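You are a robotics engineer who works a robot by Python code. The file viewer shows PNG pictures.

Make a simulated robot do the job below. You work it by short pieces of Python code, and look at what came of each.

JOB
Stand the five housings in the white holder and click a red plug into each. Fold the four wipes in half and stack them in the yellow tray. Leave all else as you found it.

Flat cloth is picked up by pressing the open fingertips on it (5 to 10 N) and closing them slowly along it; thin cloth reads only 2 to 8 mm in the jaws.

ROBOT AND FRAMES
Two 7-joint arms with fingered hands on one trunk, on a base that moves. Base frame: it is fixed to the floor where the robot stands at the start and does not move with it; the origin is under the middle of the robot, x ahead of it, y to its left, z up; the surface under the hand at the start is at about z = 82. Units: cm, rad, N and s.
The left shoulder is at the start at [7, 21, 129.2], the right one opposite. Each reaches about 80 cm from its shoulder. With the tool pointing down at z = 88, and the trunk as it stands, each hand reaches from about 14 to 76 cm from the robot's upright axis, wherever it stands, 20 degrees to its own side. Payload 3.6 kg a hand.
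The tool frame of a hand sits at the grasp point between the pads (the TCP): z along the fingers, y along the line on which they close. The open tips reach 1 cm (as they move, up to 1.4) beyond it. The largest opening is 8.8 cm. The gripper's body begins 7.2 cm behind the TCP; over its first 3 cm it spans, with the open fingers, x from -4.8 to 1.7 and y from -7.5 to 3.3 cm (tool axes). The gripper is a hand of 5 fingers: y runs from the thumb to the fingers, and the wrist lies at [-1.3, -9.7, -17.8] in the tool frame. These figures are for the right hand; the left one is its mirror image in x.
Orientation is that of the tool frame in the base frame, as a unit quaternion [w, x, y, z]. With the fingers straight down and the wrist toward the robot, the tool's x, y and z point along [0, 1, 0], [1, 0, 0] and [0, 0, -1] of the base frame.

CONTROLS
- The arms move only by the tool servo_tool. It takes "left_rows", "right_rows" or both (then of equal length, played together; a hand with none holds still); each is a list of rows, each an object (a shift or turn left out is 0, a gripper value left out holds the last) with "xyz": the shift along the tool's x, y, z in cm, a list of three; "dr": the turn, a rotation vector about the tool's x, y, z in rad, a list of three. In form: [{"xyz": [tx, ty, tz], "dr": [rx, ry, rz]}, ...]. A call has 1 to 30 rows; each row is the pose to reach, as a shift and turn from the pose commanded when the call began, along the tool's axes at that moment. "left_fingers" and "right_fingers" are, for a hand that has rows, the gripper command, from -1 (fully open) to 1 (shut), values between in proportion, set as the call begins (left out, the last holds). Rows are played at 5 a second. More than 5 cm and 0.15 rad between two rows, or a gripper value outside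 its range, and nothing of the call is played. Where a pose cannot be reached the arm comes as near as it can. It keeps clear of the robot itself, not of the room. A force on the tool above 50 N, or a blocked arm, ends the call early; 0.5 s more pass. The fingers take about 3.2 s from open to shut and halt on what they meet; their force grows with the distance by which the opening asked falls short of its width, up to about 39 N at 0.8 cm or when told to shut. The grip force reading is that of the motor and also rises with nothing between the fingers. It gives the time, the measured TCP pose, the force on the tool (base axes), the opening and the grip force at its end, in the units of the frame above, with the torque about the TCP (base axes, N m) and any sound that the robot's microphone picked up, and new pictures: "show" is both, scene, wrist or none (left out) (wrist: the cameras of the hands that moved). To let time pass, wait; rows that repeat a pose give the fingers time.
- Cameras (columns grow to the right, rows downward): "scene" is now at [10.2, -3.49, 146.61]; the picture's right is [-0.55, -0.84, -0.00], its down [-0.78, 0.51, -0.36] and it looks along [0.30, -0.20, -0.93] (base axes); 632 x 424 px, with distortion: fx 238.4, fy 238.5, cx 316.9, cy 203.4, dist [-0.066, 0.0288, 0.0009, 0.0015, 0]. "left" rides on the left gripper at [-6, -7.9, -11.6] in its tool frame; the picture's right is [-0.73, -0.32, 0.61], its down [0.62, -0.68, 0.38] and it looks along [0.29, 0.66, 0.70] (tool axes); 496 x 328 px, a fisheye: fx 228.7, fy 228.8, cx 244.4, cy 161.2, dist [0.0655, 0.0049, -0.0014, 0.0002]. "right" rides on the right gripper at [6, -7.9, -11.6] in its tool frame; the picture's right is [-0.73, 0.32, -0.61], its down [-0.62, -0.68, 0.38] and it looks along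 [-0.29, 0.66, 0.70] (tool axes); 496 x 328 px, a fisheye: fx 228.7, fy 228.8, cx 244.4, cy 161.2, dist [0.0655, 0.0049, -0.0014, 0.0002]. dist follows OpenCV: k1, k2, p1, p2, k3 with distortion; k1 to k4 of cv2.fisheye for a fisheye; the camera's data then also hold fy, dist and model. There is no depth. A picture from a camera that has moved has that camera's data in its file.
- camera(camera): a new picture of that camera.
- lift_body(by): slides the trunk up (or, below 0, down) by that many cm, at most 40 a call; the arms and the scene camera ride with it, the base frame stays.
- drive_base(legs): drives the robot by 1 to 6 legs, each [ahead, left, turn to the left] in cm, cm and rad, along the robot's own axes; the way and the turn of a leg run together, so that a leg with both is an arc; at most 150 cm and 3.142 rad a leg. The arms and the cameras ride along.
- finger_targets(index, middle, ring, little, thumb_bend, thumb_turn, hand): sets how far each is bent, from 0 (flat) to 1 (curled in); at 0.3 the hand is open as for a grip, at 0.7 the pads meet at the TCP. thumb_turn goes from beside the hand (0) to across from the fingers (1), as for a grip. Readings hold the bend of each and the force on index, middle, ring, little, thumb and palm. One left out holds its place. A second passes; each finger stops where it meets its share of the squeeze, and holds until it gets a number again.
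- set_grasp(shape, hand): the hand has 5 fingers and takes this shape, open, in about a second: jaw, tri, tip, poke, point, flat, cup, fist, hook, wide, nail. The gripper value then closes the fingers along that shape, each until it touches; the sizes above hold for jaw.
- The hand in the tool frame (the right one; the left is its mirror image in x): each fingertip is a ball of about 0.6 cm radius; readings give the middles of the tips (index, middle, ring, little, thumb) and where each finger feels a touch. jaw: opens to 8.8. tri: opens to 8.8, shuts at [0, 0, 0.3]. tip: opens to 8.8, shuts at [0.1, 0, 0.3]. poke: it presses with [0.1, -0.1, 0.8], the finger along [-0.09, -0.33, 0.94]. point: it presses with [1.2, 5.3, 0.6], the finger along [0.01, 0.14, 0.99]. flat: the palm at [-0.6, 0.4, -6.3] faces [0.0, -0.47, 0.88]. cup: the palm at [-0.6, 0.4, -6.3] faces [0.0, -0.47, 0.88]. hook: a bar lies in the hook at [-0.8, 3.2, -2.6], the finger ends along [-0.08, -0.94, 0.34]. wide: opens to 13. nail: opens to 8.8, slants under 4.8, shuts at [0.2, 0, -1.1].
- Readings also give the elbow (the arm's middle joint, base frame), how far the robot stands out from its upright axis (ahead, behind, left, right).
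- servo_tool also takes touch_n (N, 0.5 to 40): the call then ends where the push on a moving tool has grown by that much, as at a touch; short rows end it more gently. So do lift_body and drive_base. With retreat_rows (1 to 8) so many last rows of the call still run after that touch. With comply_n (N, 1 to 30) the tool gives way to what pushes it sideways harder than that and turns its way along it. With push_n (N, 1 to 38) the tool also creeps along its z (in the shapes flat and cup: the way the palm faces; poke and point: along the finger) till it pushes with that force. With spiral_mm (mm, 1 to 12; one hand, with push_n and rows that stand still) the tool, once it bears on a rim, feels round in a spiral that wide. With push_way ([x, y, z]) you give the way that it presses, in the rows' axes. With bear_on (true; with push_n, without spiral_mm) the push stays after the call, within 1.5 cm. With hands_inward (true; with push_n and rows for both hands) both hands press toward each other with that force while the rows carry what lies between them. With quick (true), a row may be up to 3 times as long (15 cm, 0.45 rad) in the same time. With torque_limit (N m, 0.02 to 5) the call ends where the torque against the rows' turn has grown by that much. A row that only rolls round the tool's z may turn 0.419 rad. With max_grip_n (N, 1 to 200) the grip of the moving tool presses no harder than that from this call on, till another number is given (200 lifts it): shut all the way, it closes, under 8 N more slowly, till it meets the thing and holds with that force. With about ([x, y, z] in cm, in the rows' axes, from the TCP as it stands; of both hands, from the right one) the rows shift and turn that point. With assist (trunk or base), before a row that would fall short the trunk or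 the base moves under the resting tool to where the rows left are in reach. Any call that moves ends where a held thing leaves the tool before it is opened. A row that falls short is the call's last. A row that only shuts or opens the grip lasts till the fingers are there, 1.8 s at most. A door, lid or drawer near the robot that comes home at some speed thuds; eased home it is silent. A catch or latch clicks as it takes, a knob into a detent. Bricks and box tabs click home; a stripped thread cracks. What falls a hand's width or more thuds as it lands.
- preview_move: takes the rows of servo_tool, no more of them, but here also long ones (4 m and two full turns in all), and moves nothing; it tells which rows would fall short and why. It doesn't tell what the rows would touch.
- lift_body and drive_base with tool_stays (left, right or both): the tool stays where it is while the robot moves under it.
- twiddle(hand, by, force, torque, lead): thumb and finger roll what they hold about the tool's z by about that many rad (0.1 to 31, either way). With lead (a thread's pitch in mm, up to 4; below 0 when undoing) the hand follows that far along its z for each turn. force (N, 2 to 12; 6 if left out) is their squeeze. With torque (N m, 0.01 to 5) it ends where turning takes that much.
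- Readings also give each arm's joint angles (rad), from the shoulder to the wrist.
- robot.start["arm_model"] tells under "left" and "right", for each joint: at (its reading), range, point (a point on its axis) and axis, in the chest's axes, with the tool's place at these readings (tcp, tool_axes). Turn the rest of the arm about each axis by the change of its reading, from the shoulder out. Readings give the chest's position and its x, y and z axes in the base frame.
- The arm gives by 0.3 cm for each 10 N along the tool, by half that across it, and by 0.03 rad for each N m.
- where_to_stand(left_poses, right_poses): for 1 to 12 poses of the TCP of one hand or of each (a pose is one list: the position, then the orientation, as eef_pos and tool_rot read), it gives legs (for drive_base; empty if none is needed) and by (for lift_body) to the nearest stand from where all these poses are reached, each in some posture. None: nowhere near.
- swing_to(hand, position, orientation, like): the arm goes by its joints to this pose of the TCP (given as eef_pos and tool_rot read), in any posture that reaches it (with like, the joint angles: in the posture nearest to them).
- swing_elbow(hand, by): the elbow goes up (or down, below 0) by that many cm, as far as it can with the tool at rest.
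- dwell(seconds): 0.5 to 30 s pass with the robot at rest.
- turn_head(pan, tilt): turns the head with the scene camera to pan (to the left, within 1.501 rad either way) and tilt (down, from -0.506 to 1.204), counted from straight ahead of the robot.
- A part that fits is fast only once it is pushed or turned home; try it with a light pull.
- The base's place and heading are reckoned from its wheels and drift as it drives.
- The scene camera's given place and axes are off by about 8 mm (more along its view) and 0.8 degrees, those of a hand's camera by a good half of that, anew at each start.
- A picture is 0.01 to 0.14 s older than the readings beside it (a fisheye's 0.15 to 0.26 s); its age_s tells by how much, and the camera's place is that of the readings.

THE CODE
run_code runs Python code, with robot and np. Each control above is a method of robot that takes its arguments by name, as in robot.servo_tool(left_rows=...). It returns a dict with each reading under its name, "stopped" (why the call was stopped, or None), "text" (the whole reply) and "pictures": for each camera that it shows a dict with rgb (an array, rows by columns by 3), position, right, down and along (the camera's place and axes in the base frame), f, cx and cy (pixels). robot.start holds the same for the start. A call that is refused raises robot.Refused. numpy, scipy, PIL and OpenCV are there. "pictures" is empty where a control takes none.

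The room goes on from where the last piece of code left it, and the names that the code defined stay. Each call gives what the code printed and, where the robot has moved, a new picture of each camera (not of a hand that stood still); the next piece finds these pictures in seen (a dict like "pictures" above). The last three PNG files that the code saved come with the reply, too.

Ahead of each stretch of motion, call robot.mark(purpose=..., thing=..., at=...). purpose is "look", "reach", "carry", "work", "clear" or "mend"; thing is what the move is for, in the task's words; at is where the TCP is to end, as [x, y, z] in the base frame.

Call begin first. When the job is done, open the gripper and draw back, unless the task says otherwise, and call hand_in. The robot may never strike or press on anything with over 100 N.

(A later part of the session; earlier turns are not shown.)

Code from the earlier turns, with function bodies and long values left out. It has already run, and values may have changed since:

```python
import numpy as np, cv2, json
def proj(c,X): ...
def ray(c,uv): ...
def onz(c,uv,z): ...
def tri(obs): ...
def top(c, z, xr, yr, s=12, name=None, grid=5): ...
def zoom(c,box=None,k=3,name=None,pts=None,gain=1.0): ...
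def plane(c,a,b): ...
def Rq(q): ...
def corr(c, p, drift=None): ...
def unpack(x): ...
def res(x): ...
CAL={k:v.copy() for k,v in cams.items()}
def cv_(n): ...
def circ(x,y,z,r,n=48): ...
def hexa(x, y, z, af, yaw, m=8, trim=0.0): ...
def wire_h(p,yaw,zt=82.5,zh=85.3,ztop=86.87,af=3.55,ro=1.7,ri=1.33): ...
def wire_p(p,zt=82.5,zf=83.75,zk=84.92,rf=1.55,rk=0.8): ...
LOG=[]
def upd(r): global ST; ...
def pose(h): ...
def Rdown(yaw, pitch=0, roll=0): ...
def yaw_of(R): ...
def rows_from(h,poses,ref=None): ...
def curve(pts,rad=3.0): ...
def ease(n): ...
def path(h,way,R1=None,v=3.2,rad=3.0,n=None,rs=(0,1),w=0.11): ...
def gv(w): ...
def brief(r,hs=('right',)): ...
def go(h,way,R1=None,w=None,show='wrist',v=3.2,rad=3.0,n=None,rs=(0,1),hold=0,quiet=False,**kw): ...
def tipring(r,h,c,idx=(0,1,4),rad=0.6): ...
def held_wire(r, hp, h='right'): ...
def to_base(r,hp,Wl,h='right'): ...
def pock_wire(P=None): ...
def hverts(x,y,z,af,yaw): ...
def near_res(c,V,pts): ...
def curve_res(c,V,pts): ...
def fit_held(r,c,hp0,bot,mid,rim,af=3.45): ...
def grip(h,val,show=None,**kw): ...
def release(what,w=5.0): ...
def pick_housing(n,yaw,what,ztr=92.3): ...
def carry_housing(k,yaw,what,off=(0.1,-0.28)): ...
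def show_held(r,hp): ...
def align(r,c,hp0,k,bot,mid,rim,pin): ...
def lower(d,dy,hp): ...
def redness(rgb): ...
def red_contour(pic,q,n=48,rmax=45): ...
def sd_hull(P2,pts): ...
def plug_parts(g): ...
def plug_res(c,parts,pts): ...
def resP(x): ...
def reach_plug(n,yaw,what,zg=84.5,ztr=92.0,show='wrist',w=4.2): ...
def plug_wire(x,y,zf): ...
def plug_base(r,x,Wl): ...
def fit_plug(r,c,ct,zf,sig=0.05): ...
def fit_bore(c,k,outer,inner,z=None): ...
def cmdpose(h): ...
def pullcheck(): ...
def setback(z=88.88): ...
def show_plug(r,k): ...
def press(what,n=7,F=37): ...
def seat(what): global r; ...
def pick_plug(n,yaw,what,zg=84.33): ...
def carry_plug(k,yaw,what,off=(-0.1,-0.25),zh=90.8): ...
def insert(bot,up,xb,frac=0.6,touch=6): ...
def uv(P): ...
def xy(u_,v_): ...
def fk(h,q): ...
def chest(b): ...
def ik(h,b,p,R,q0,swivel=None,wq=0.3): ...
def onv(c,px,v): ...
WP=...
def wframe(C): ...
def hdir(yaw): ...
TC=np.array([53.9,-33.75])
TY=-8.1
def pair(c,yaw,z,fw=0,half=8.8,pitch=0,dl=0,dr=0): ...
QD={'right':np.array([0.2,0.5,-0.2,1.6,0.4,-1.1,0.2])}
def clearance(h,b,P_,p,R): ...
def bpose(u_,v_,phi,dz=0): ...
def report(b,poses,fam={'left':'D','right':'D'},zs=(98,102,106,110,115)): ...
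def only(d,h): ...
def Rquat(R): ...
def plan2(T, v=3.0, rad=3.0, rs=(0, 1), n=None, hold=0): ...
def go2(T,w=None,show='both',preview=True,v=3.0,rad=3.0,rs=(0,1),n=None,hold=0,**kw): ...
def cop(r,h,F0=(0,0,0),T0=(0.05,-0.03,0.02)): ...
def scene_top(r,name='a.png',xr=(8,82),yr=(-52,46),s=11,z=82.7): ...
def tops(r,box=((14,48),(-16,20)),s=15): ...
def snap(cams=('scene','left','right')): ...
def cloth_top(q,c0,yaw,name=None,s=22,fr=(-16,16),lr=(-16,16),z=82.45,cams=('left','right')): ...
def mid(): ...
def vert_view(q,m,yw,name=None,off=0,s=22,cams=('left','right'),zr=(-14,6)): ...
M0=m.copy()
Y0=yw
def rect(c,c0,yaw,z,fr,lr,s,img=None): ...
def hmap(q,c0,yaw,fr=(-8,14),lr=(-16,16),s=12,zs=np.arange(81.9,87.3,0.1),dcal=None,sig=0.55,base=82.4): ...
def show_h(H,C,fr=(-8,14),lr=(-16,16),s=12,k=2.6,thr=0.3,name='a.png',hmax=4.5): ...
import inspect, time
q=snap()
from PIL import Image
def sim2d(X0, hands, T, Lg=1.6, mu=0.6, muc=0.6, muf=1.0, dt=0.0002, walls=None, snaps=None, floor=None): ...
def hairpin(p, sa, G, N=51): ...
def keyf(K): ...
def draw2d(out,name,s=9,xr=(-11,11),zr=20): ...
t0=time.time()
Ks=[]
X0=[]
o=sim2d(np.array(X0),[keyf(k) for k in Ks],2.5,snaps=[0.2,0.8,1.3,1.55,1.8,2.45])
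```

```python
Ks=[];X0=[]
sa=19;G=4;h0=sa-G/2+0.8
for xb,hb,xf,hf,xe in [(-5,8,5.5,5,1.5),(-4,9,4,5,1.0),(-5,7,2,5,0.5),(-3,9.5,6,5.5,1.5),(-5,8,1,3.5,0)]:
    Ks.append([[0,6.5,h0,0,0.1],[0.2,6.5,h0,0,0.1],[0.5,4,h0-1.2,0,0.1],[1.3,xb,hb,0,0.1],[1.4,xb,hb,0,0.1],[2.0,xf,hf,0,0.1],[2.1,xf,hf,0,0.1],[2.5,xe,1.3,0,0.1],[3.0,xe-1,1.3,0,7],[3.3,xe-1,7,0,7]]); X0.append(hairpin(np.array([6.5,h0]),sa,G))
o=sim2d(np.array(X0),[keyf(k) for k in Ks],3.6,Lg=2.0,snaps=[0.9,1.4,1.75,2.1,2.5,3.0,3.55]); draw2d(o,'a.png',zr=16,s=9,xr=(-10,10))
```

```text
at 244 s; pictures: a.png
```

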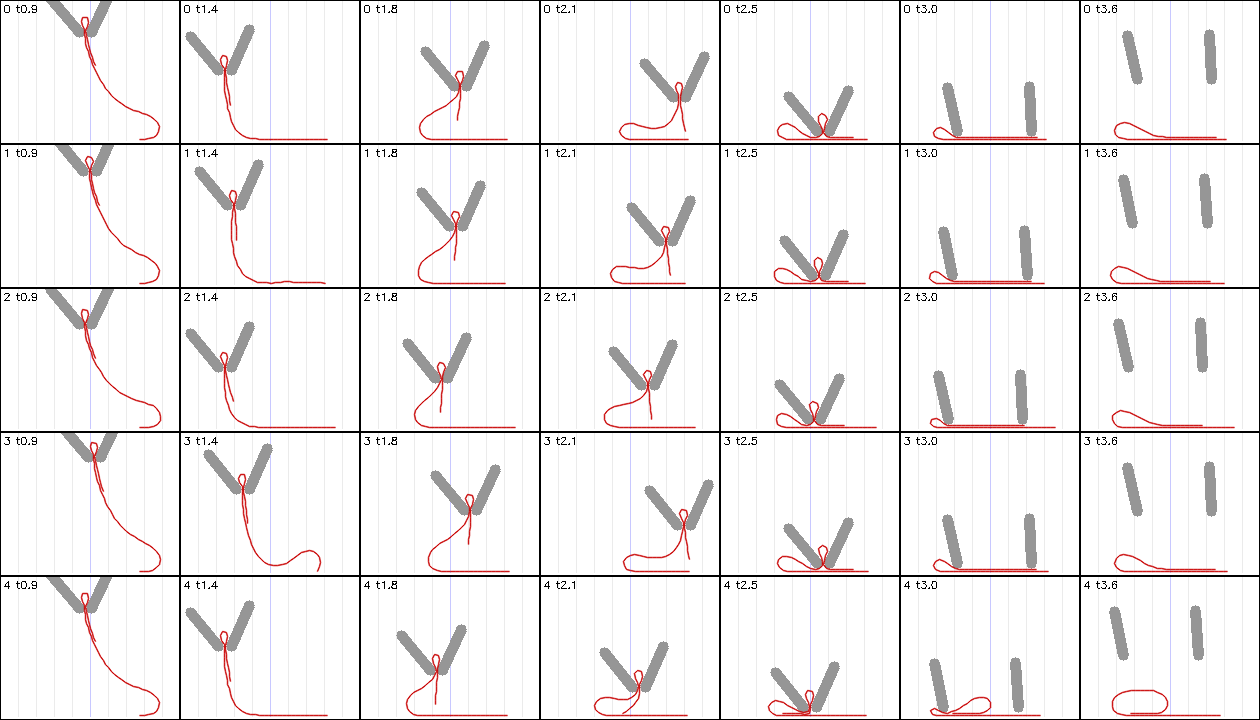

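```python
def scan(b,poses,zs=(100,104,108,112,116,120)):
    for h,(p,R) in poses.items():
        row=[]
        for z in zs:
            q,e,P_=ik(h,b,p,R,QD[h],swivel=z+b[3]-6)
            if e<0.15:
                cl=clearance(h,b,P_,p,R); k=min(cl,key=cl.get)
                row.append('z%.0f u%.0f v%.0f j4 %.1f j6 %.2f %s %.0f'%(P_[3][2],*uv(P_[3][None,:2]),q[3],q[5],k,cl[k]))
            else: row.append('fail')
        print('  ',h,' | '.join(dict.fromkeys(row)))
for dz in (1,6,11):
    b=(0.97,-0.24,-0.415,dz); print('== stand B dz',dz)
    for fw,z,pt in [(7,108,0),(7,108,20),(7,101,0),(7,101,15),(-5,91,0),(7,88,0),(1.5,84,0)]:
        print(' fw',fw,'z',z,'pitch',pt); scan(b,pair(TC,TY,z,fw,9,pt),zs=(100,108,116))
for dz in (6,11):
    b=(-19.17,-0.53,0,dz); print('== stand A dz',dz)
    for fw,z,pt in [(4,104,15),(4,104,30),(10,110,15),(10,110,30),(18,110,20)]:
        print(' fw',fw,'z',z,'pitch',pt); scan(b,pair(M0[:2],Y0,z,fw,9,pt),zs=(100,108,116))
```

```text
== stand B dz 1
 fw 7 z 108 pitch 0
   left fail | z126 u42 v15 j4 1.1 j6 -1.38 wall 25
   right z116 u31 v-26 j4 1.0 j6 -1.38 mach 14
 fw 7 z 108 pitch 20
   left z110 u30 v6 j4 1.3 j6 -1.30 tab 19 | z110 u32 v9 j4 1.3 j6 -1.38 tab 20
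   right z110 u27 v-26 j4 1.3 j6 -1.12 mach 13 | z111 u26 v-32 j4 1.3 j6 -1.03 mach 9
 fw 7 z 101 pitch 0
   left fail | z117 u39 v13 j4 1.0 j6 -1.38 wall 25
   right z114 u30 v-26 j4 0.9 j6 -1.21 mach 14
 fw 7 z 101 pitch 15
   left z109 u30 v7 j4 1.2 j6 -1.21 tab 18 | z109 u30 v7 j4 1.2 j6 -1.22 tab 18 | z111 u35 v12 j4 1.2 j6 -1.34 tab 21
   right z109 u26 v-26 j4 1.2 j6 -1.02 mach 13 | z111 u26 v-33 j4 1.2 j6 -0.91 mach 9
 fw -5 z 91 pitch 0
   left fail | z116 u39 v17 j4 1.4 j6 -1.38 hous 13
   right z103 u19 v-25 j4 1.5 j6 -1.25 mach 12 | z103 u19 v-26 j4 1.5 j6 -1.24 mach 12 | z111 u19 v-41 j4 1.5 j6 -0.95 mach 1
 fw 7 z 88 pitch 0
   left z113 u33 v6 j4 0.6 j6 -0.96 hous 15 | z113 u33 v6 j4 0.5 j6 -0.96 hous 15
   right fail
 fw 1.5 z 84 pitch 0
   left z108 u28 v7 j4 0.8 j6 -1.02 hous 9 | z111 u34 v12 j4 0.8 j6 -1.09 hous 9
   right z108 u25 v-26 j4 0.8 j6 -0.85 hous 9 | z111 u26 v-33 j4 0.8 j6 -0.68 mach 8
== stand B dz 6
 fw 7 z 108 pitch 0
   left fail | z125 u40 v14 j4 1.0 j6 -1.38 wall 25
   right z119 u30 v-26 j4 1.0 j6 -1.26 mach 14
 fw 7 z 108 pitch 20
   left z113 u29 v7 j4 1.3 j6 -1.20 tab 23 | z116 u35 v13 j4 1.3 j6 -1.36 wall 25
   right z113 u26 v-26 j4 1.3 j6 -0.99 mach 13 | z116 u25 v-35 j4 1.3 j6 -0.85 mach 7
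 fw 7 z 101 pitch 0
   left z117 u32 v6 j4 0.9 j6 -1.24 hous 24 | z117 u33 v7 j4 0.9 j6 -1.25 hous 24
   right z118 u30 v-26 j4 0.8 j6 -1.06 mach 14
 fw 7 z 101 pitch 15
   left z113 u29 v7 j4 1.1 j6 -1.09 hous 21 | z116 u35 v13 j4 1.1 j6 -1.24 hous 22
   right z113 u26 v-26 j4 1.1 j6 -0.88 mach 13 | z116 u25 v-34 j4 1.1 j6 -0.74 mach 8
 fw -5 z 91 pitch 0
   left z109 u23 v9 j4 1.2 j6 -1.25 hous 13 | z116 u35 v16 j4 1.2 j6 -1.33 hous 13
   right z108 u18 v-25 j4 1.3 j6 -1.09 mach 12 | z108 u18 v-28 j4 1.3 j6 -1.06 mach 12 | z116 u20 v-40 j4 1.3 j6 -0.77 mach 1
 fw 7 z 88 pitch 0
   left fail
   right fail
 fw 1.5 z 84 pitch 0
   left fail | z116 u31 v5 j4 0.4 j6 -0.78 hous 9 | z116 u31 v5 j4 0.3 j6 -0.78 hous 9
   right fail | z116 u28 v-26 j4 0.4 j6 -0.57 hous 10 | z116 u28 v-27 j4 0.3 j6 -0.54 hous 10
== stand B dz 11
 fw 7 z 108 pitch 0
   left z122 u32 v6 j4 1.0 j6 -1.29 wall 25 | z122 u33 v6 j4 1.0 j6 -1.30 wall 25
   right z123 u30 v-26 j4 0.9 j6 -1.13 mach 14 | z123 u30 v-26 j4 0.8 j6 -1.12 mach 14
 fw 7 z 108 pitch 20
   left z117 u28 v7 j4 1.2 j6 -1.08 wall 25 | z121 u35 v14 j4 1.2 j6 -1.27 wall 25
   right z117 u25 v-26 j4 1.2 j6 -0.85 mach 13 | z121 u24 v-35 j4 1.2 j6 -0.67 mach 6
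 fw 7 z 101 pitch 0
   left z122 u32 v6 j4 0.7 j6 -1.08 wall 25 | z122 u33 v6 j4 0.7 j6 -1.08 wall 25
   right z124 u30 v-26 j4 0.6 j6 -0.88 mach 14 | z124 u30 v-26 j4 0.6 j6 -0.87 mach 14
 fw 7 z 101 pitch 15
   left z118 u29 v7 j4 0.9 j6 -0.96 hous 22 | z121 u35 v12 j4 0.9 j6 -1.11 hous 22
   right z118 u26 v-26 j4 0.9 j6 -0.72 mach 13 | z121 u26 v-33 j4 0.9 j6 -0.56 mach 9
 fw -5 z 91 pitch 0
   left z114 u24 v8 j4 1.0 j6 -1.09 hous 13 | z114 u24 v9 j4 1.0 j6 -1.09 hous 13 | z121 u35 v14 j4 1.0 j6 -1.16 hous 13
   right z113 u19 v-25 j4 1.1 j6 -0.92 mach 12 | z113 u18 v-27 j4 1.1 j6 -0.90 mach 12 | z121 u21 v-39 j4 1.1 j6 -0.59 mach 3
 fw 7 z 88 pitch 0
   left fail
   right fail
 fw 1.5 z 84 pitch 0
   left fail
   right fail
== stand A dz 6
 fw 4 z 104 pitch 15
   left z105 u-11 v18 j4 2.0 j6 -1.26 rail 19 | z108 u-10 v30 j4 2.0 j6 -1.17 rail 9 | z116 u-7 v39 j4 2.0 j6 -1.06 wall 6
   right z105 u-6 v-16 j4 2.1 j6 -1.38 mach 18 | z107 u-10 v-12 j4 2.1 j6 -1.25 mach 18
 fw 4 z 104 pitch 30
   left z104 u-15 v18 j4 2.1 j6 -0.87 rail 20 | z108 u-15 v32 j4 2.1 j6 -0.81 rail 8 | z116 u-10 v40 j4 2.1 j6 -0.84 wall 5
   right z104 u-5 v-22 j4 2.0 j6 -1.28 mach 18 | z107 u-14 v-13 j4 2.0 j6 -0.88 mach 18
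 fw 10 z 110 pitch 15
   left z108 u-3 v19 j4 1.9 j6 -1.38 rail 20 | z108 u-3 v22 j4 1.9 j6 -1.36 rail 16 | z116 u-2 v36 j4 1.9 j6 -1.19 wall 9
   right fail
 fw 10 z 110 pitch 30
   left z106 u-7 v18 j4 2.0 j6 -1.04 rail 19 | z108 u-7 v29 j4 2.0 j6 -0.98 rail 11 | z116 u-5 v38 j4 2.0 j6 -0.92 wall 7
   right z106 u-1 v-18 j4 2.0 j6 -1.30 mach 18 | z106 u2 v-20 j4 2.0 j6 -1.38 mach 18
 fw 18 z 110 pitch 20
   left z110 u2 v19 j4 1.6 j6 -1.14 rail 21 | z116 u2 v32 j4 1.6 j6 -1.00 wall 13
   right z109 u6 v-15 j4 1.8 j6 -1.35 mach 18 | z109 u7 v-16 j4 1.7 j6 -1.38 mach 18
== stand A dz 11
 fw 4 z 104 pitch 15
   left z110 u-12 v18 j4 1.9 j6 -1.09 rail 21 | z113 u-12 v31 j4 1.9 j6 -1.00 rail 12 | z121 u-7 v39 j4 1.9 j6 -0.93 wall 6
   right z110 u-4 v-21 j4 1.9 j6 -1.37 mach 18 | z110 u-3 v-21 j4 1.9 j6 -1.38 mach 18
 fw 4 z 104 pitch 30
   left z109 u-17 v17 j4 1.9 j6 -0.70 rail 21 | z113 u-15 v32 j4 1.9 j6 -0.66 rail 11 | z121 u-9 v40 j4 1.9 j6 -0.77 wall 5
   right z109 u-6 v-23 j4 1.9 j6 -1.18 mach 18 | z112 u-15 v-13 j4 1.9 j6 -0.74 mach 18
 fw 10 z 110 pitch 15
   left z112 u-5 v18 j4 1.8 j6 -1.23 rail 21 | z113 u-5 v26 j4 1.8 j6 -1.18 rail 15 | z121 u-3 v37 j4 1.8 j6 -1.04 wall 8
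   right z111 u-1 v-15 j4 1.9 j6 -1.38 mach 18 | z112 u-4 v-11 j4 1.9 j6 -1.26 mach 18
 fw 10 z 110 pitch 30
   left z110 u-9 v18 j4 1.9 j6 -0.87 rail 21 | z113 u-9 v30 j4 1.9 j6 -0.81 rail 13 | z121 u-5 v39 j4 1.9 j6 -0.80 wall 6
   right z110 u-2 v-19 j4 1.9 j6 -1.19 mach 18 | z111 u4 v-24 j4 1.9 j6 -1.38 mach 18
 fw 18 z 110 pitch 20
   left z114 u0 v18 j4 1.5 j6 -0.99 rail 23 | z114 u0 v19 j4 1.5 j6 -0.99 rail 22 | z121 u2 v33 j4 1.5 j6 -0.86 wall 12
   right z113 u5 v-16 j4 1.7 j6 -1.22 mach 18 | z113 u7 v-19 j4 1.7 j6 -1.29 mach 18 | z115 u11 v-23 j4 1.7 j6 -1.38 mach 18
at 244 s; pictures: none, as the robot has not moved
```

```python
f,l=hdir(Y0)
def cf(ff,ll,z): return np.r_[np.array(M0[:2])+f*ff+l*ll,z]
YW=-29; fW,lW=hdir(YW)
PLw=cf(5.0,6.6,84.4); PRw=cf(0.9,-10.4,83.7)
def tips(h,p,R,w):
    sx=1 if h=='right' else -1; y=0.62+w/2
    T=np.array([[0.5*sx,y,0.3],[-0.9*sx,y,0.3],[-2.3*sx,y,0],[0,-y,0.3],[0,0,0.3]]); return T@R.T+p
ims=[]
for h in ('left','right'):
    c=corr(q['pictures'][h],CAL[h]); im=cv2.resize(np.ascontiguousarray(c['rgb']),None,fx=3,fy=3,interpolation=cv2.INTER_CUBIC)
    g=im.astype(float); im=np.clip((g-70)*1.7,0,255).astype(np.uint8)
    for hh,p,w,zt in (('left',PLw,4.6,86.0),('right',PRw,4.0,84.4)):
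        T=tips(hh,p,Rdown(YW),w); T[-1,2]=zt
        for k,u_ in enumerate(proj(c,T)): cv2.circle(im,tuple(int(v) for v in (u_+.5)*3),5,(255,0,0) if k<3 else ((0,0,255) if k==3 else (0,255,0)),-1)
    Image.fromarray(im).save(h+'_o.png')
```

```text
at 244 s; pictures: left_o.png, right_o.png
```

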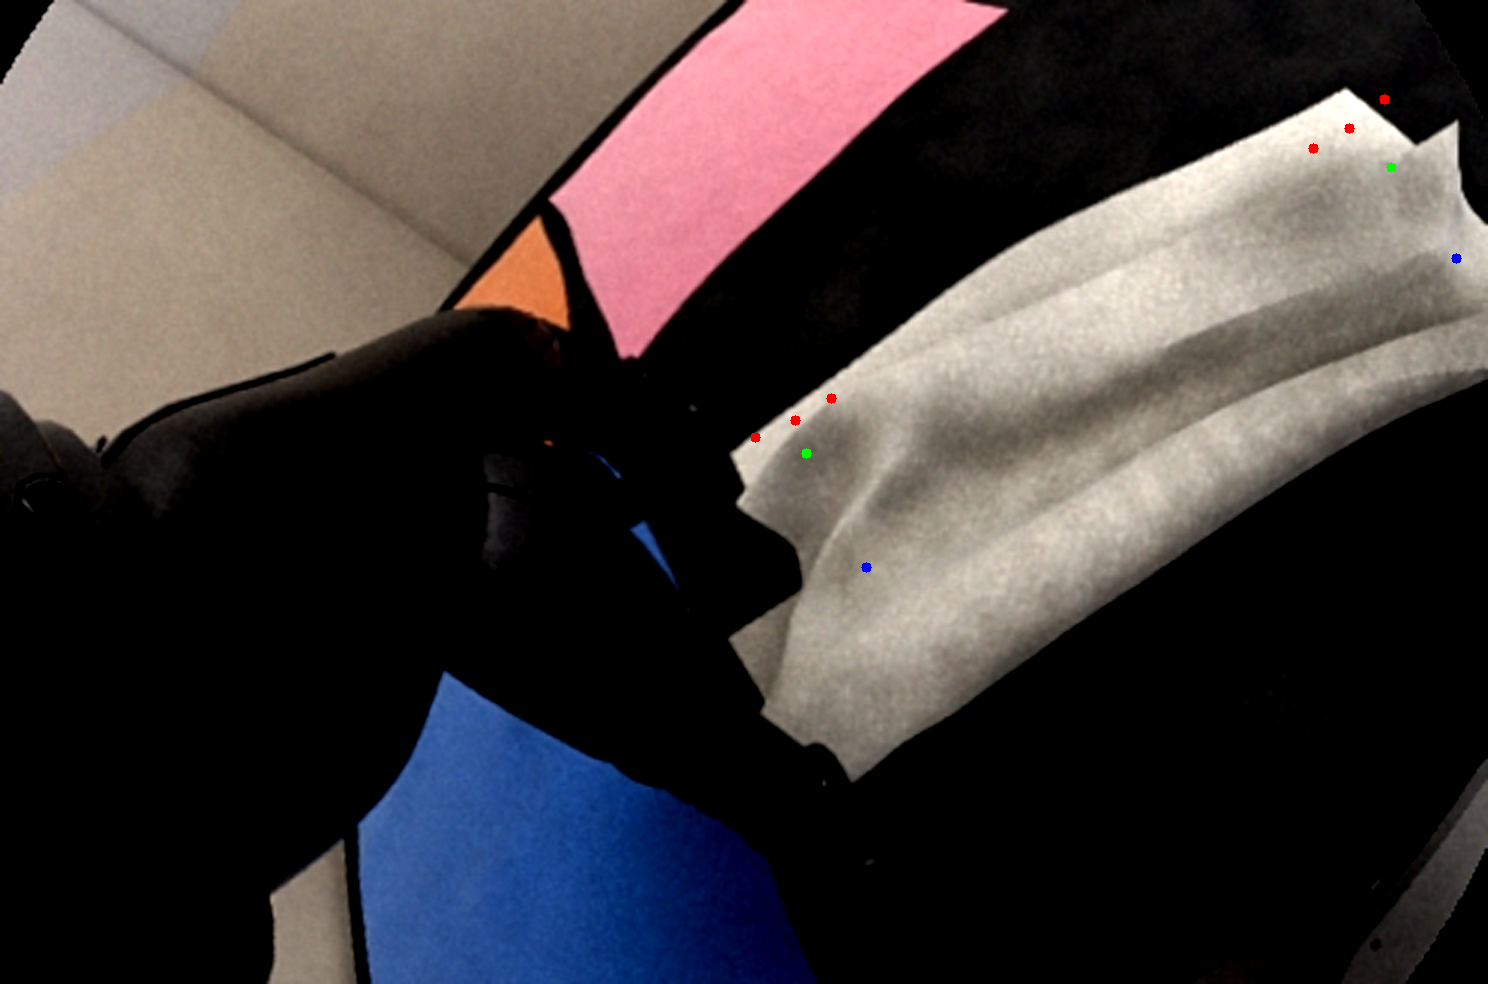

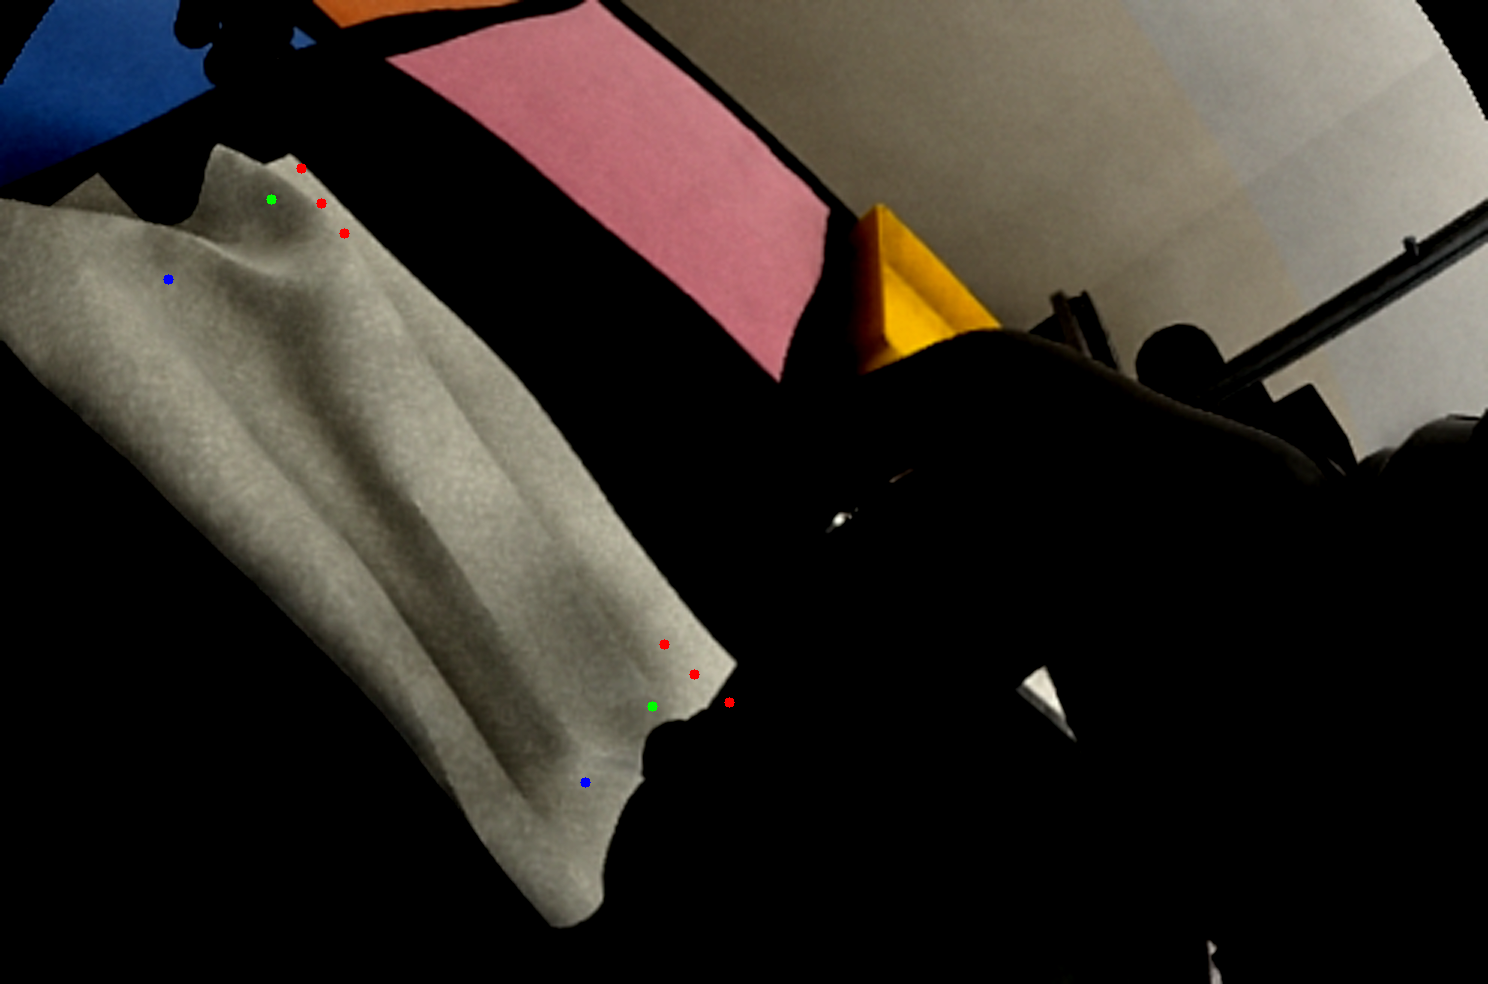

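```python
cL=corr(q['pictures']['left'],CAL['left']); cR=corr(q['pictures']['right'],CAL['right'])
def tocf(P): d=P[:2]-np.array(M0[:2]); return np.round([d@f,d@l,P[2]-82.45],1)
def t2(a,b,k=3):
    A=np.zeros((3,3));bb=np.zeros(3);rs=[]
    for c,u_ in ((cL,a),(cR,b)):
        d=np.squeeze(ray(c,np.array(u_)/k-.5)); d=d/np.linalg.norm(d); Pm=np.eye(3)-np.outer(d,d); A+=Pm; bb+=Pm@np.array(c['position']); rs.append((Pm,np.array(c['position'])))
    P=np.linalg.solve(A,bb); return tocf(P),round(float(sum(np.linalg.norm(Pm@(P-o)) for Pm,o in rs)),2)
for n,a,b in [('right peak',(1457,122),(643,775)),('right corner',(1346,89),(736,663)),('left peak',(737,500),(218,146)),('under corner',(728,638),(98,174)),('left corner',(730,455),(291,154)),('left valley',(802,575),(175,225)),('branch top',(905,425),(310,280)),('branch mid',(850,515),(235,255)),('right dent',(1315,205),(590,610))]:
    print(n,t2(a,b))
```

```text
right peak (array([-2. , -9. ,  5.6]), 1.19)
right corner (array([  4.2, -12.9,   1.4]), 0.2)
left peak (array([5. , 8.9, 3.8]), 0.11)
under corner (array([ 3.8, 12.6,  0.6]), 0.03)
left corner (array([9.7, 9.7, 0.8]), 0.03)
left valley (array([4.2, 9.4, 0.6]), 0.34)
branch top (array([4. , 4. , 3.2]), 0.16)
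branch mid (array([4.3, 7. , 1.2]), 0.33)
right dent (array([ 0.9, -6.9,  3.7]), 0.46)
at 244 s; pictures: none, as the robot has not moved
```

```python
d=np.squeeze(ray(cL,np.array([485.2,40.2]))); o=np.array(cL['position'])
for ll in (-10,-11,-12,-13):
    t_=(ll-(o[:2]-np.array(M0[:2]))@l)/(d[:2]@l); print(ll,tocf(o+d*t_))
for yw,pt in ((-29,0),(-29,5),(-22,3)):
    for zL,zR in ((87.3,87.0),(84.1,83.8)):
        T={'left':([cf(5.0,6.8,zL)],Rdown(yw,pt)),'right':([cf(0.2,-10.3,zR)],Rdown(yw,pt))}
        print(yw,pt,zL,robot.preview_move(**plan2(T))['text'][:200].replace('\n',' | '))
```

```text
-10 [ -1.  -10.    4.8]
-11 [ -0.5 -11.    3.9]
-12 [ -0.  -12.    2.9]
-13 [  0.5 -13.    2. ]
-29 0 87.3 every row is in reach | left fingertips at the last pose, as now bent (base frame): [[37.2, 6.5, 87.1], [37.9, 7.7, 87.0], [38.6, 8.9, 87.3], [39.0, 10.1, 89.0], [28.7, 11.7, 87.2]] | right fingertips at 
-29 0 84.1 every row is in reach | left fingertips at the last pose, as now bent (base frame): [[37.2, 6.5, 83.9], [37.9, 7.7, 83.8], [38.6, 8.9, 84.1], [39.1, 10.1, 85.8], [28.8, 11.7, 84.0]] | right fingertips at 
-29 5 87.3 every row is in reach | left fingertips at the last pose, as now bent (base frame): [[37.2, 6.5, 87.6], [37.9, 7.7, 87.5], [38.6, 8.9, 87.8], [38.9, 10.2, 89.4], [28.8, 11.7, 86.8]] | right fingertips at 
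-29 5 84.1 every row is in reach | left fingertips at the last pose, as now bent (base frame): [[37.2, 6.5, 84.4], [37.9, 7.7, 84.3], [38.6, 8.9, 84.6], [38.9, 10.2, 86.2], [28.8, 11.7, 83.6]] | right fingertips at 
-22 3 87.3 every row is in reach | left fingertips at the last pose, as now bent (base frame): [[37.5, 7.0, 87.4], [38.1, 8.3, 87.3], [38.6, 9.6, 87.6], [38.8, 10.9, 89.2], [28.5, 11.2, 86.9]] | right fingertips at 
-22 3 84.1 every row is in reach | left fingertips at the last pose, as now bent (base frame): [[37.5, 7.0, 84.2], [38.1, 8.3, 84.1], [38.6, 9.6, 84.4], [38.8, 10.9, 86.0], [28.5, 11.2, 83.7]] | right fingertips at
at 244 s; pictures: scene
```

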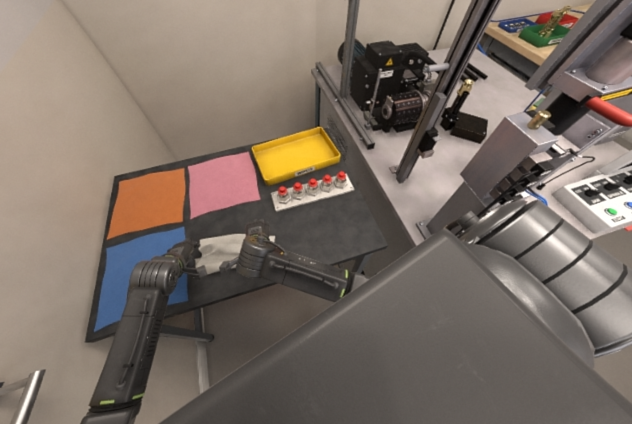

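```python
robot.mark(purpose='mend',thing='white wipe',at=[float(v) for v in cf(0.1,-10.2,83.9)])
YW=-28
T={'left':([cf(5.0,6.9,87.3)],Rdown(YW,1)),'right':([cf(0.1,-10.2,87.0)],Rdown(YW,1))}
r=go2(T,w=4.6,n=7)
q=snap()
for h in ('left','right'):
    a=q['pictures'][h]['rgb']; im=cv2.resize(np.ascontiguousarray(a),None,fx=3,fy=3,interpolation=cv2.INTER_CUBIC); Image.fromarray(im).save(h+'_o.png')
```

```text
t 246.0 stopped: None
left [33.16, 9.42, 87.36] yaw -27.7 z-axis [ 0.013 -0.011 -1.   ] F [-0.9, -0.3, -0.3] T [0.03, -0.12, 0.04] w 4.56 g 0.1 ff [0.0, 0.1, 0.0, 0.0, 0.0, 0.0]
   tips [[-0.49, 2.78, 0.23], [0.85, 2.91, 0.37], [2.23, 3.03, -0.05], [3.6, 3.12, -1.0], [0.02, -2.96, 0.28]] q [0.321, 0.337, -0.635, 1.482, 0.4, -0.895, 0.093] elbow [-0.7, 29.4, 108.0]
right [23.67, -5.63, 86.97] yaw -27.7 z-axis [ 0.019 -0.005 -1.   ] F [-0.2, 0.0, -0.1] T [0.02, -0.02, 0.01] w 4.56 g 0.2 ff [0.0, 0.0, 0.0, 0.0, 0.0, 0.0]
   tips [[0.52, 2.92, 0.31], [-0.91, 2.96, 0.25], [-2.35, 3.03, 0.05], [-3.61, 3.11, -1.1], [-0.04, -2.95, 0.14]] q [0.016, 0.019, -0.649, 1.669, -0.579, -1.384, 1.168] elbow [-9.3, -20.0, 104.7]
  >> left joints allow a turn about the tool's z of: [1.745, -1.047]
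  >> right joints allow a turn about the tool's z of: [0.175, -4.538]
  >> stops so far: 1
elbows uv [[-7.7, 28.4, 108.0], [-4.3, -21.6, 104.7]]
at 246 s; pictures: scene, right, left, left_o.png, right_o.png
```

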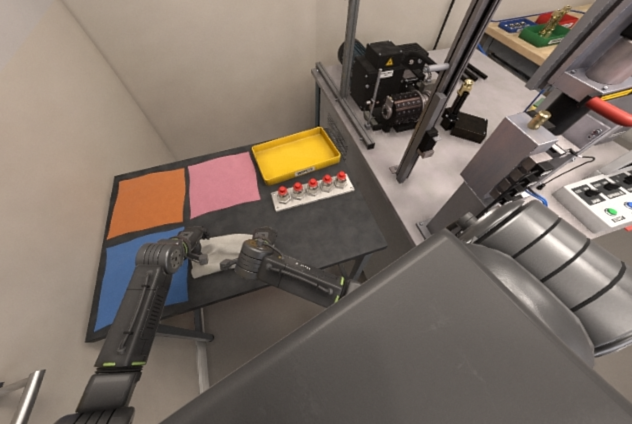

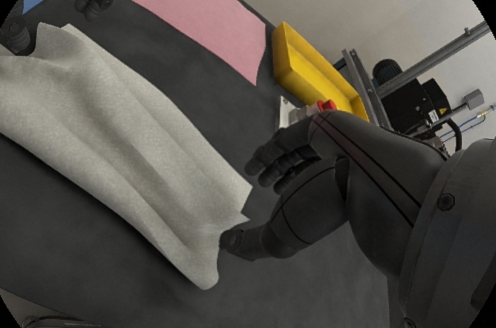

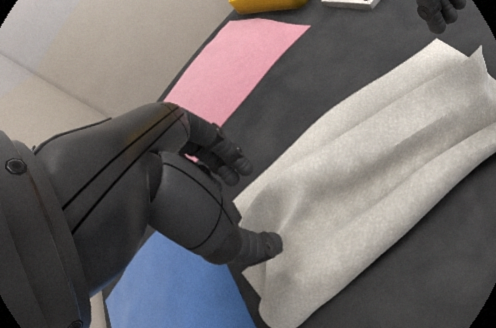

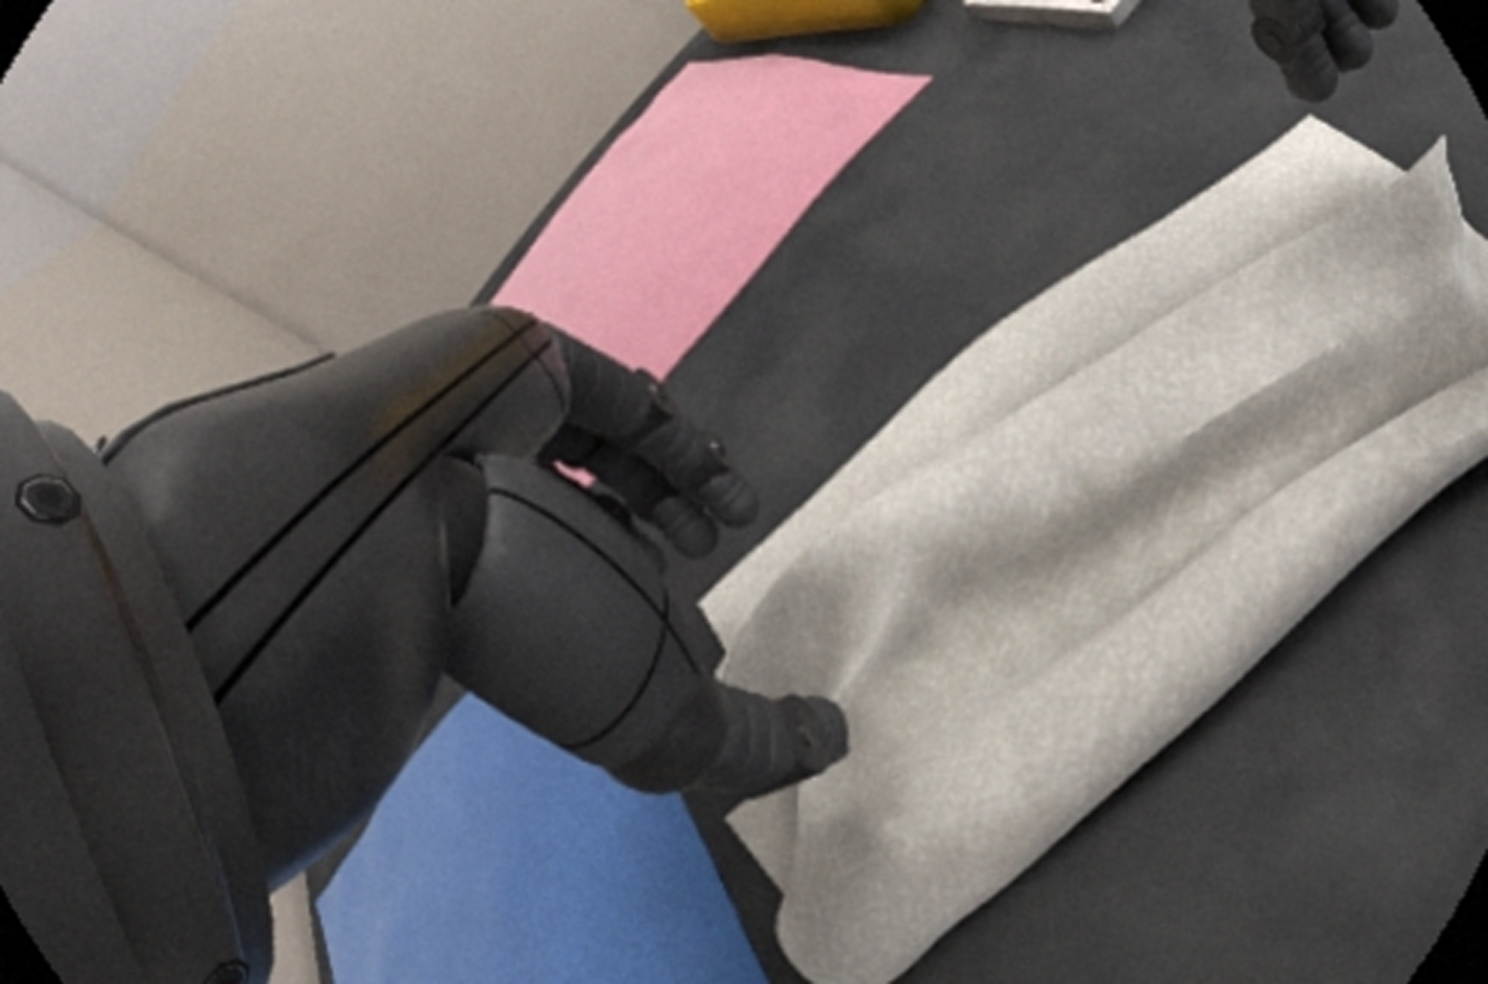

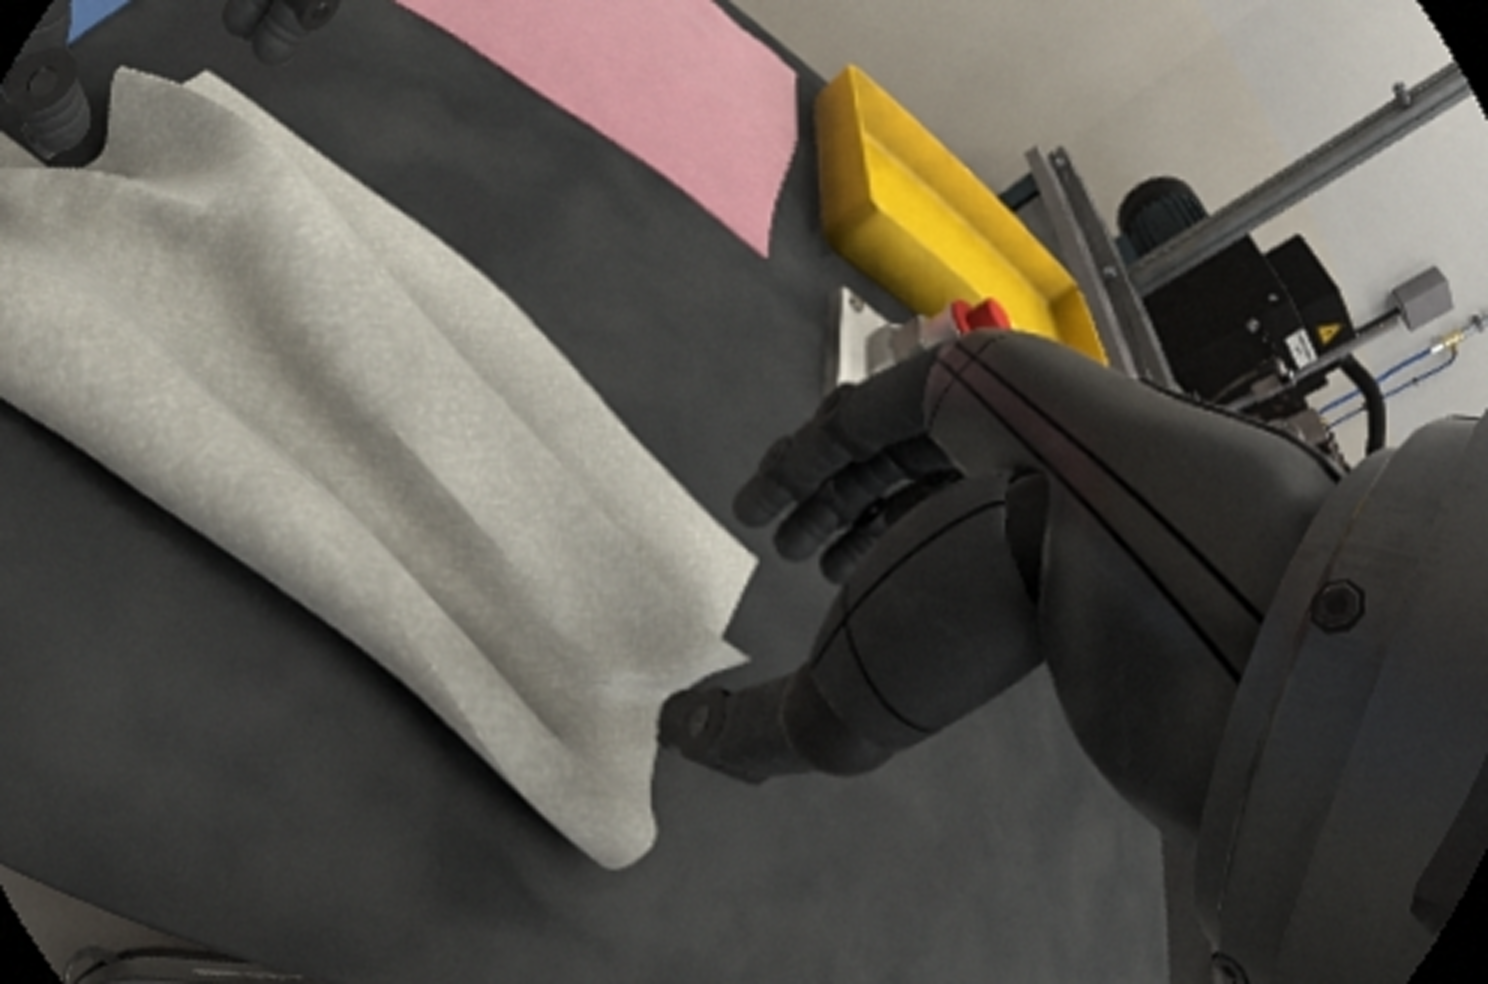

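```python
cL=corr(q['pictures']['left'],CAL['left']); cR=corr(q['pictures']['right'],CAL['right'])
for n,a,b in [('right peak',(1445,137),(750,659)),('right corner',(1311,114),(757,560)),('left peak',(717,675),(119,66)),('left corner',(698,604),(206,69)),('branch top',(900,570),(205,205)),('right valley',(1463,215),(662,705)),('ridge near',(1340,350),(510,570))]:
    print(n,t2(a,b))
print(tocf(pose('left')[0]),tocf(pose('right')[0]))
```

```text
right peak (array([  0.2, -12.3,   2.6]), 0.25)
right corner (array([  4.3, -13.1,   1.1]), 0.39)
left peak (array([5.6, 9.2, 3.2]), 0.23)
left corner (array([10.4,  9.9,  0.2]), 0.22)
branch top (array([3.3, 4.1, 3.8]), 0.81)
right valley (array([ -1.2, -10.7,   1.8]), 0.95)
ridge near (array([-0.2, -5.7,  2.2]), 0.28)
[5.  6.9 4.9] [  0.1 -10.2   4.5]
at 246 s; pictures: none, as the robot has not moved
```

```python
T={'left':([cf(5.2,7.0,84.05)],Rdown(YW,1)),'right':([cf(0.3,-10.2,83.7)],Rdown(YW,1))}
r=go2(T,n=4,show=None)
r=upd(robot.servo_tool(left_rows=[{}]*2,right_rows=[{}]*2,left_fingers=1,right_fingers=1,max_grip_n=25)); brief(r,('left','right'))
q=snap()
for h in ('left','right'):
    a=q['pictures'][h]['rgb']; im=cv2.resize(np.ascontiguousarray(a),None,fx=2.5,fy=2.5,interpolation=cv2.INTER_CUBIC); Image.fromarray(im).save(h+'_o.png')
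```

```text
t 247.1 stopped: None
left [33.33, 9.37, 84.05] yaw -28.3 z-axis [ 0.017 -0.006 -1.   ] F [-0.8, -0.3, 0.4] T [0.06, -0.05, 0.07] w 4.56 g 0.0 ff [0.1, 0.1, 0.1, 0.1, 0.1, 0.0]
   tips [[-0.49, 2.78, 0.23], [0.85, 2.91, 0.37], [2.23, 3.03, -0.05], [3.6, 3.12, -1.0], [0.02, -2.96, 0.28]] q [0.328, 0.304, -0.656, 1.349, 0.401, -0.787, 0.051] elbow [-0.5, 28.4, 107.8]
right [23.92, -5.78, 83.74] yaw -28.2 z-axis [ 0.019 -0.008 -1.   ] F [-0.4, -0.2, -0.5] T [0.02, -0.09, 0.03] w 4.56 g 0.0 ff [0.0, 0.1, 0.0, 0.0, 0.0, 0.1]
   tips [[0.52, 2.92, 0.31], [-0.91, 2.96, 0.25], [-2.35, 3.03, 0.05], [-3.61, 3.11, -1.1], [-0.04, -2.95, 0.14]] q [0.026, 0.009, -0.642, 1.541, -0.599, -1.295, 1.23] elbow [-9.0, -19.6, 104.7]
  >> left joints allow a turn about the tool's z of: [1.396, -1.047]
  >> right joints allow a turn about the tool's z of: [0.175, -4.189]
  >> stops so far: 1
elbows uv [[-7.3, 27.5, 107.8], [-4.1, -21.2, 104.7]]
t 249.7 stopped: None
left [33.34, 9.38, 84.07] yaw -28.2 z-axis [ 0.019 -0.005 -1.   ] F [-1.1, -0.4, 0.6] T [0.07, -0.08, 0.05] w 0.0 g 24.9 ff [0.1, 0.0, 0.0, 0.0, 0.1, 0.1]
   tips [[-0.58, 0.47, 0.41], [0.99, 0.11, 0.37], [2.25, -0.07, 0.08], [3.55, 0.0, -0.97], [-0.09, -0.77, 0.31]] q [0.328, 0.304, -0.656, 1.349, 0.4, -0.787, 0.051] elbow [-0.5, 28.4, 107.8]
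right [23.92, -5.76, 83.76] yaw -28.2 z-axis [ 0.017 -0.006 -1.   ] F [-0.4, -0.1, -0.4] T [0.01, -0.08, 0.03] w 0.0 g 24.4 ff [0.1, 0.0, 0.0, 0.0, 0.1, 0.1]
   tips [[0.44, 0.25, 0.38], [-1.05, 0.23, 0.48], [-2.29, -0.2, -0.01], [-3.61, -0.05, -0.98], [-0.06, -0.95, 0.4]] q [0.026, 0.009, -0.642, 1.543, -0.599, -1.293, 1.23] elbow [-9.0, -19.7, 104.7]
  >> left joints allow a turn about the tool's z of: [1.396, -1.047]
  >> right joints allow a turn about the tool's z of: [0.175, -4.189]
  >> stops so far: 1
at 250 s; pictures: scene, right, left, left_o.png, right_o.png
```

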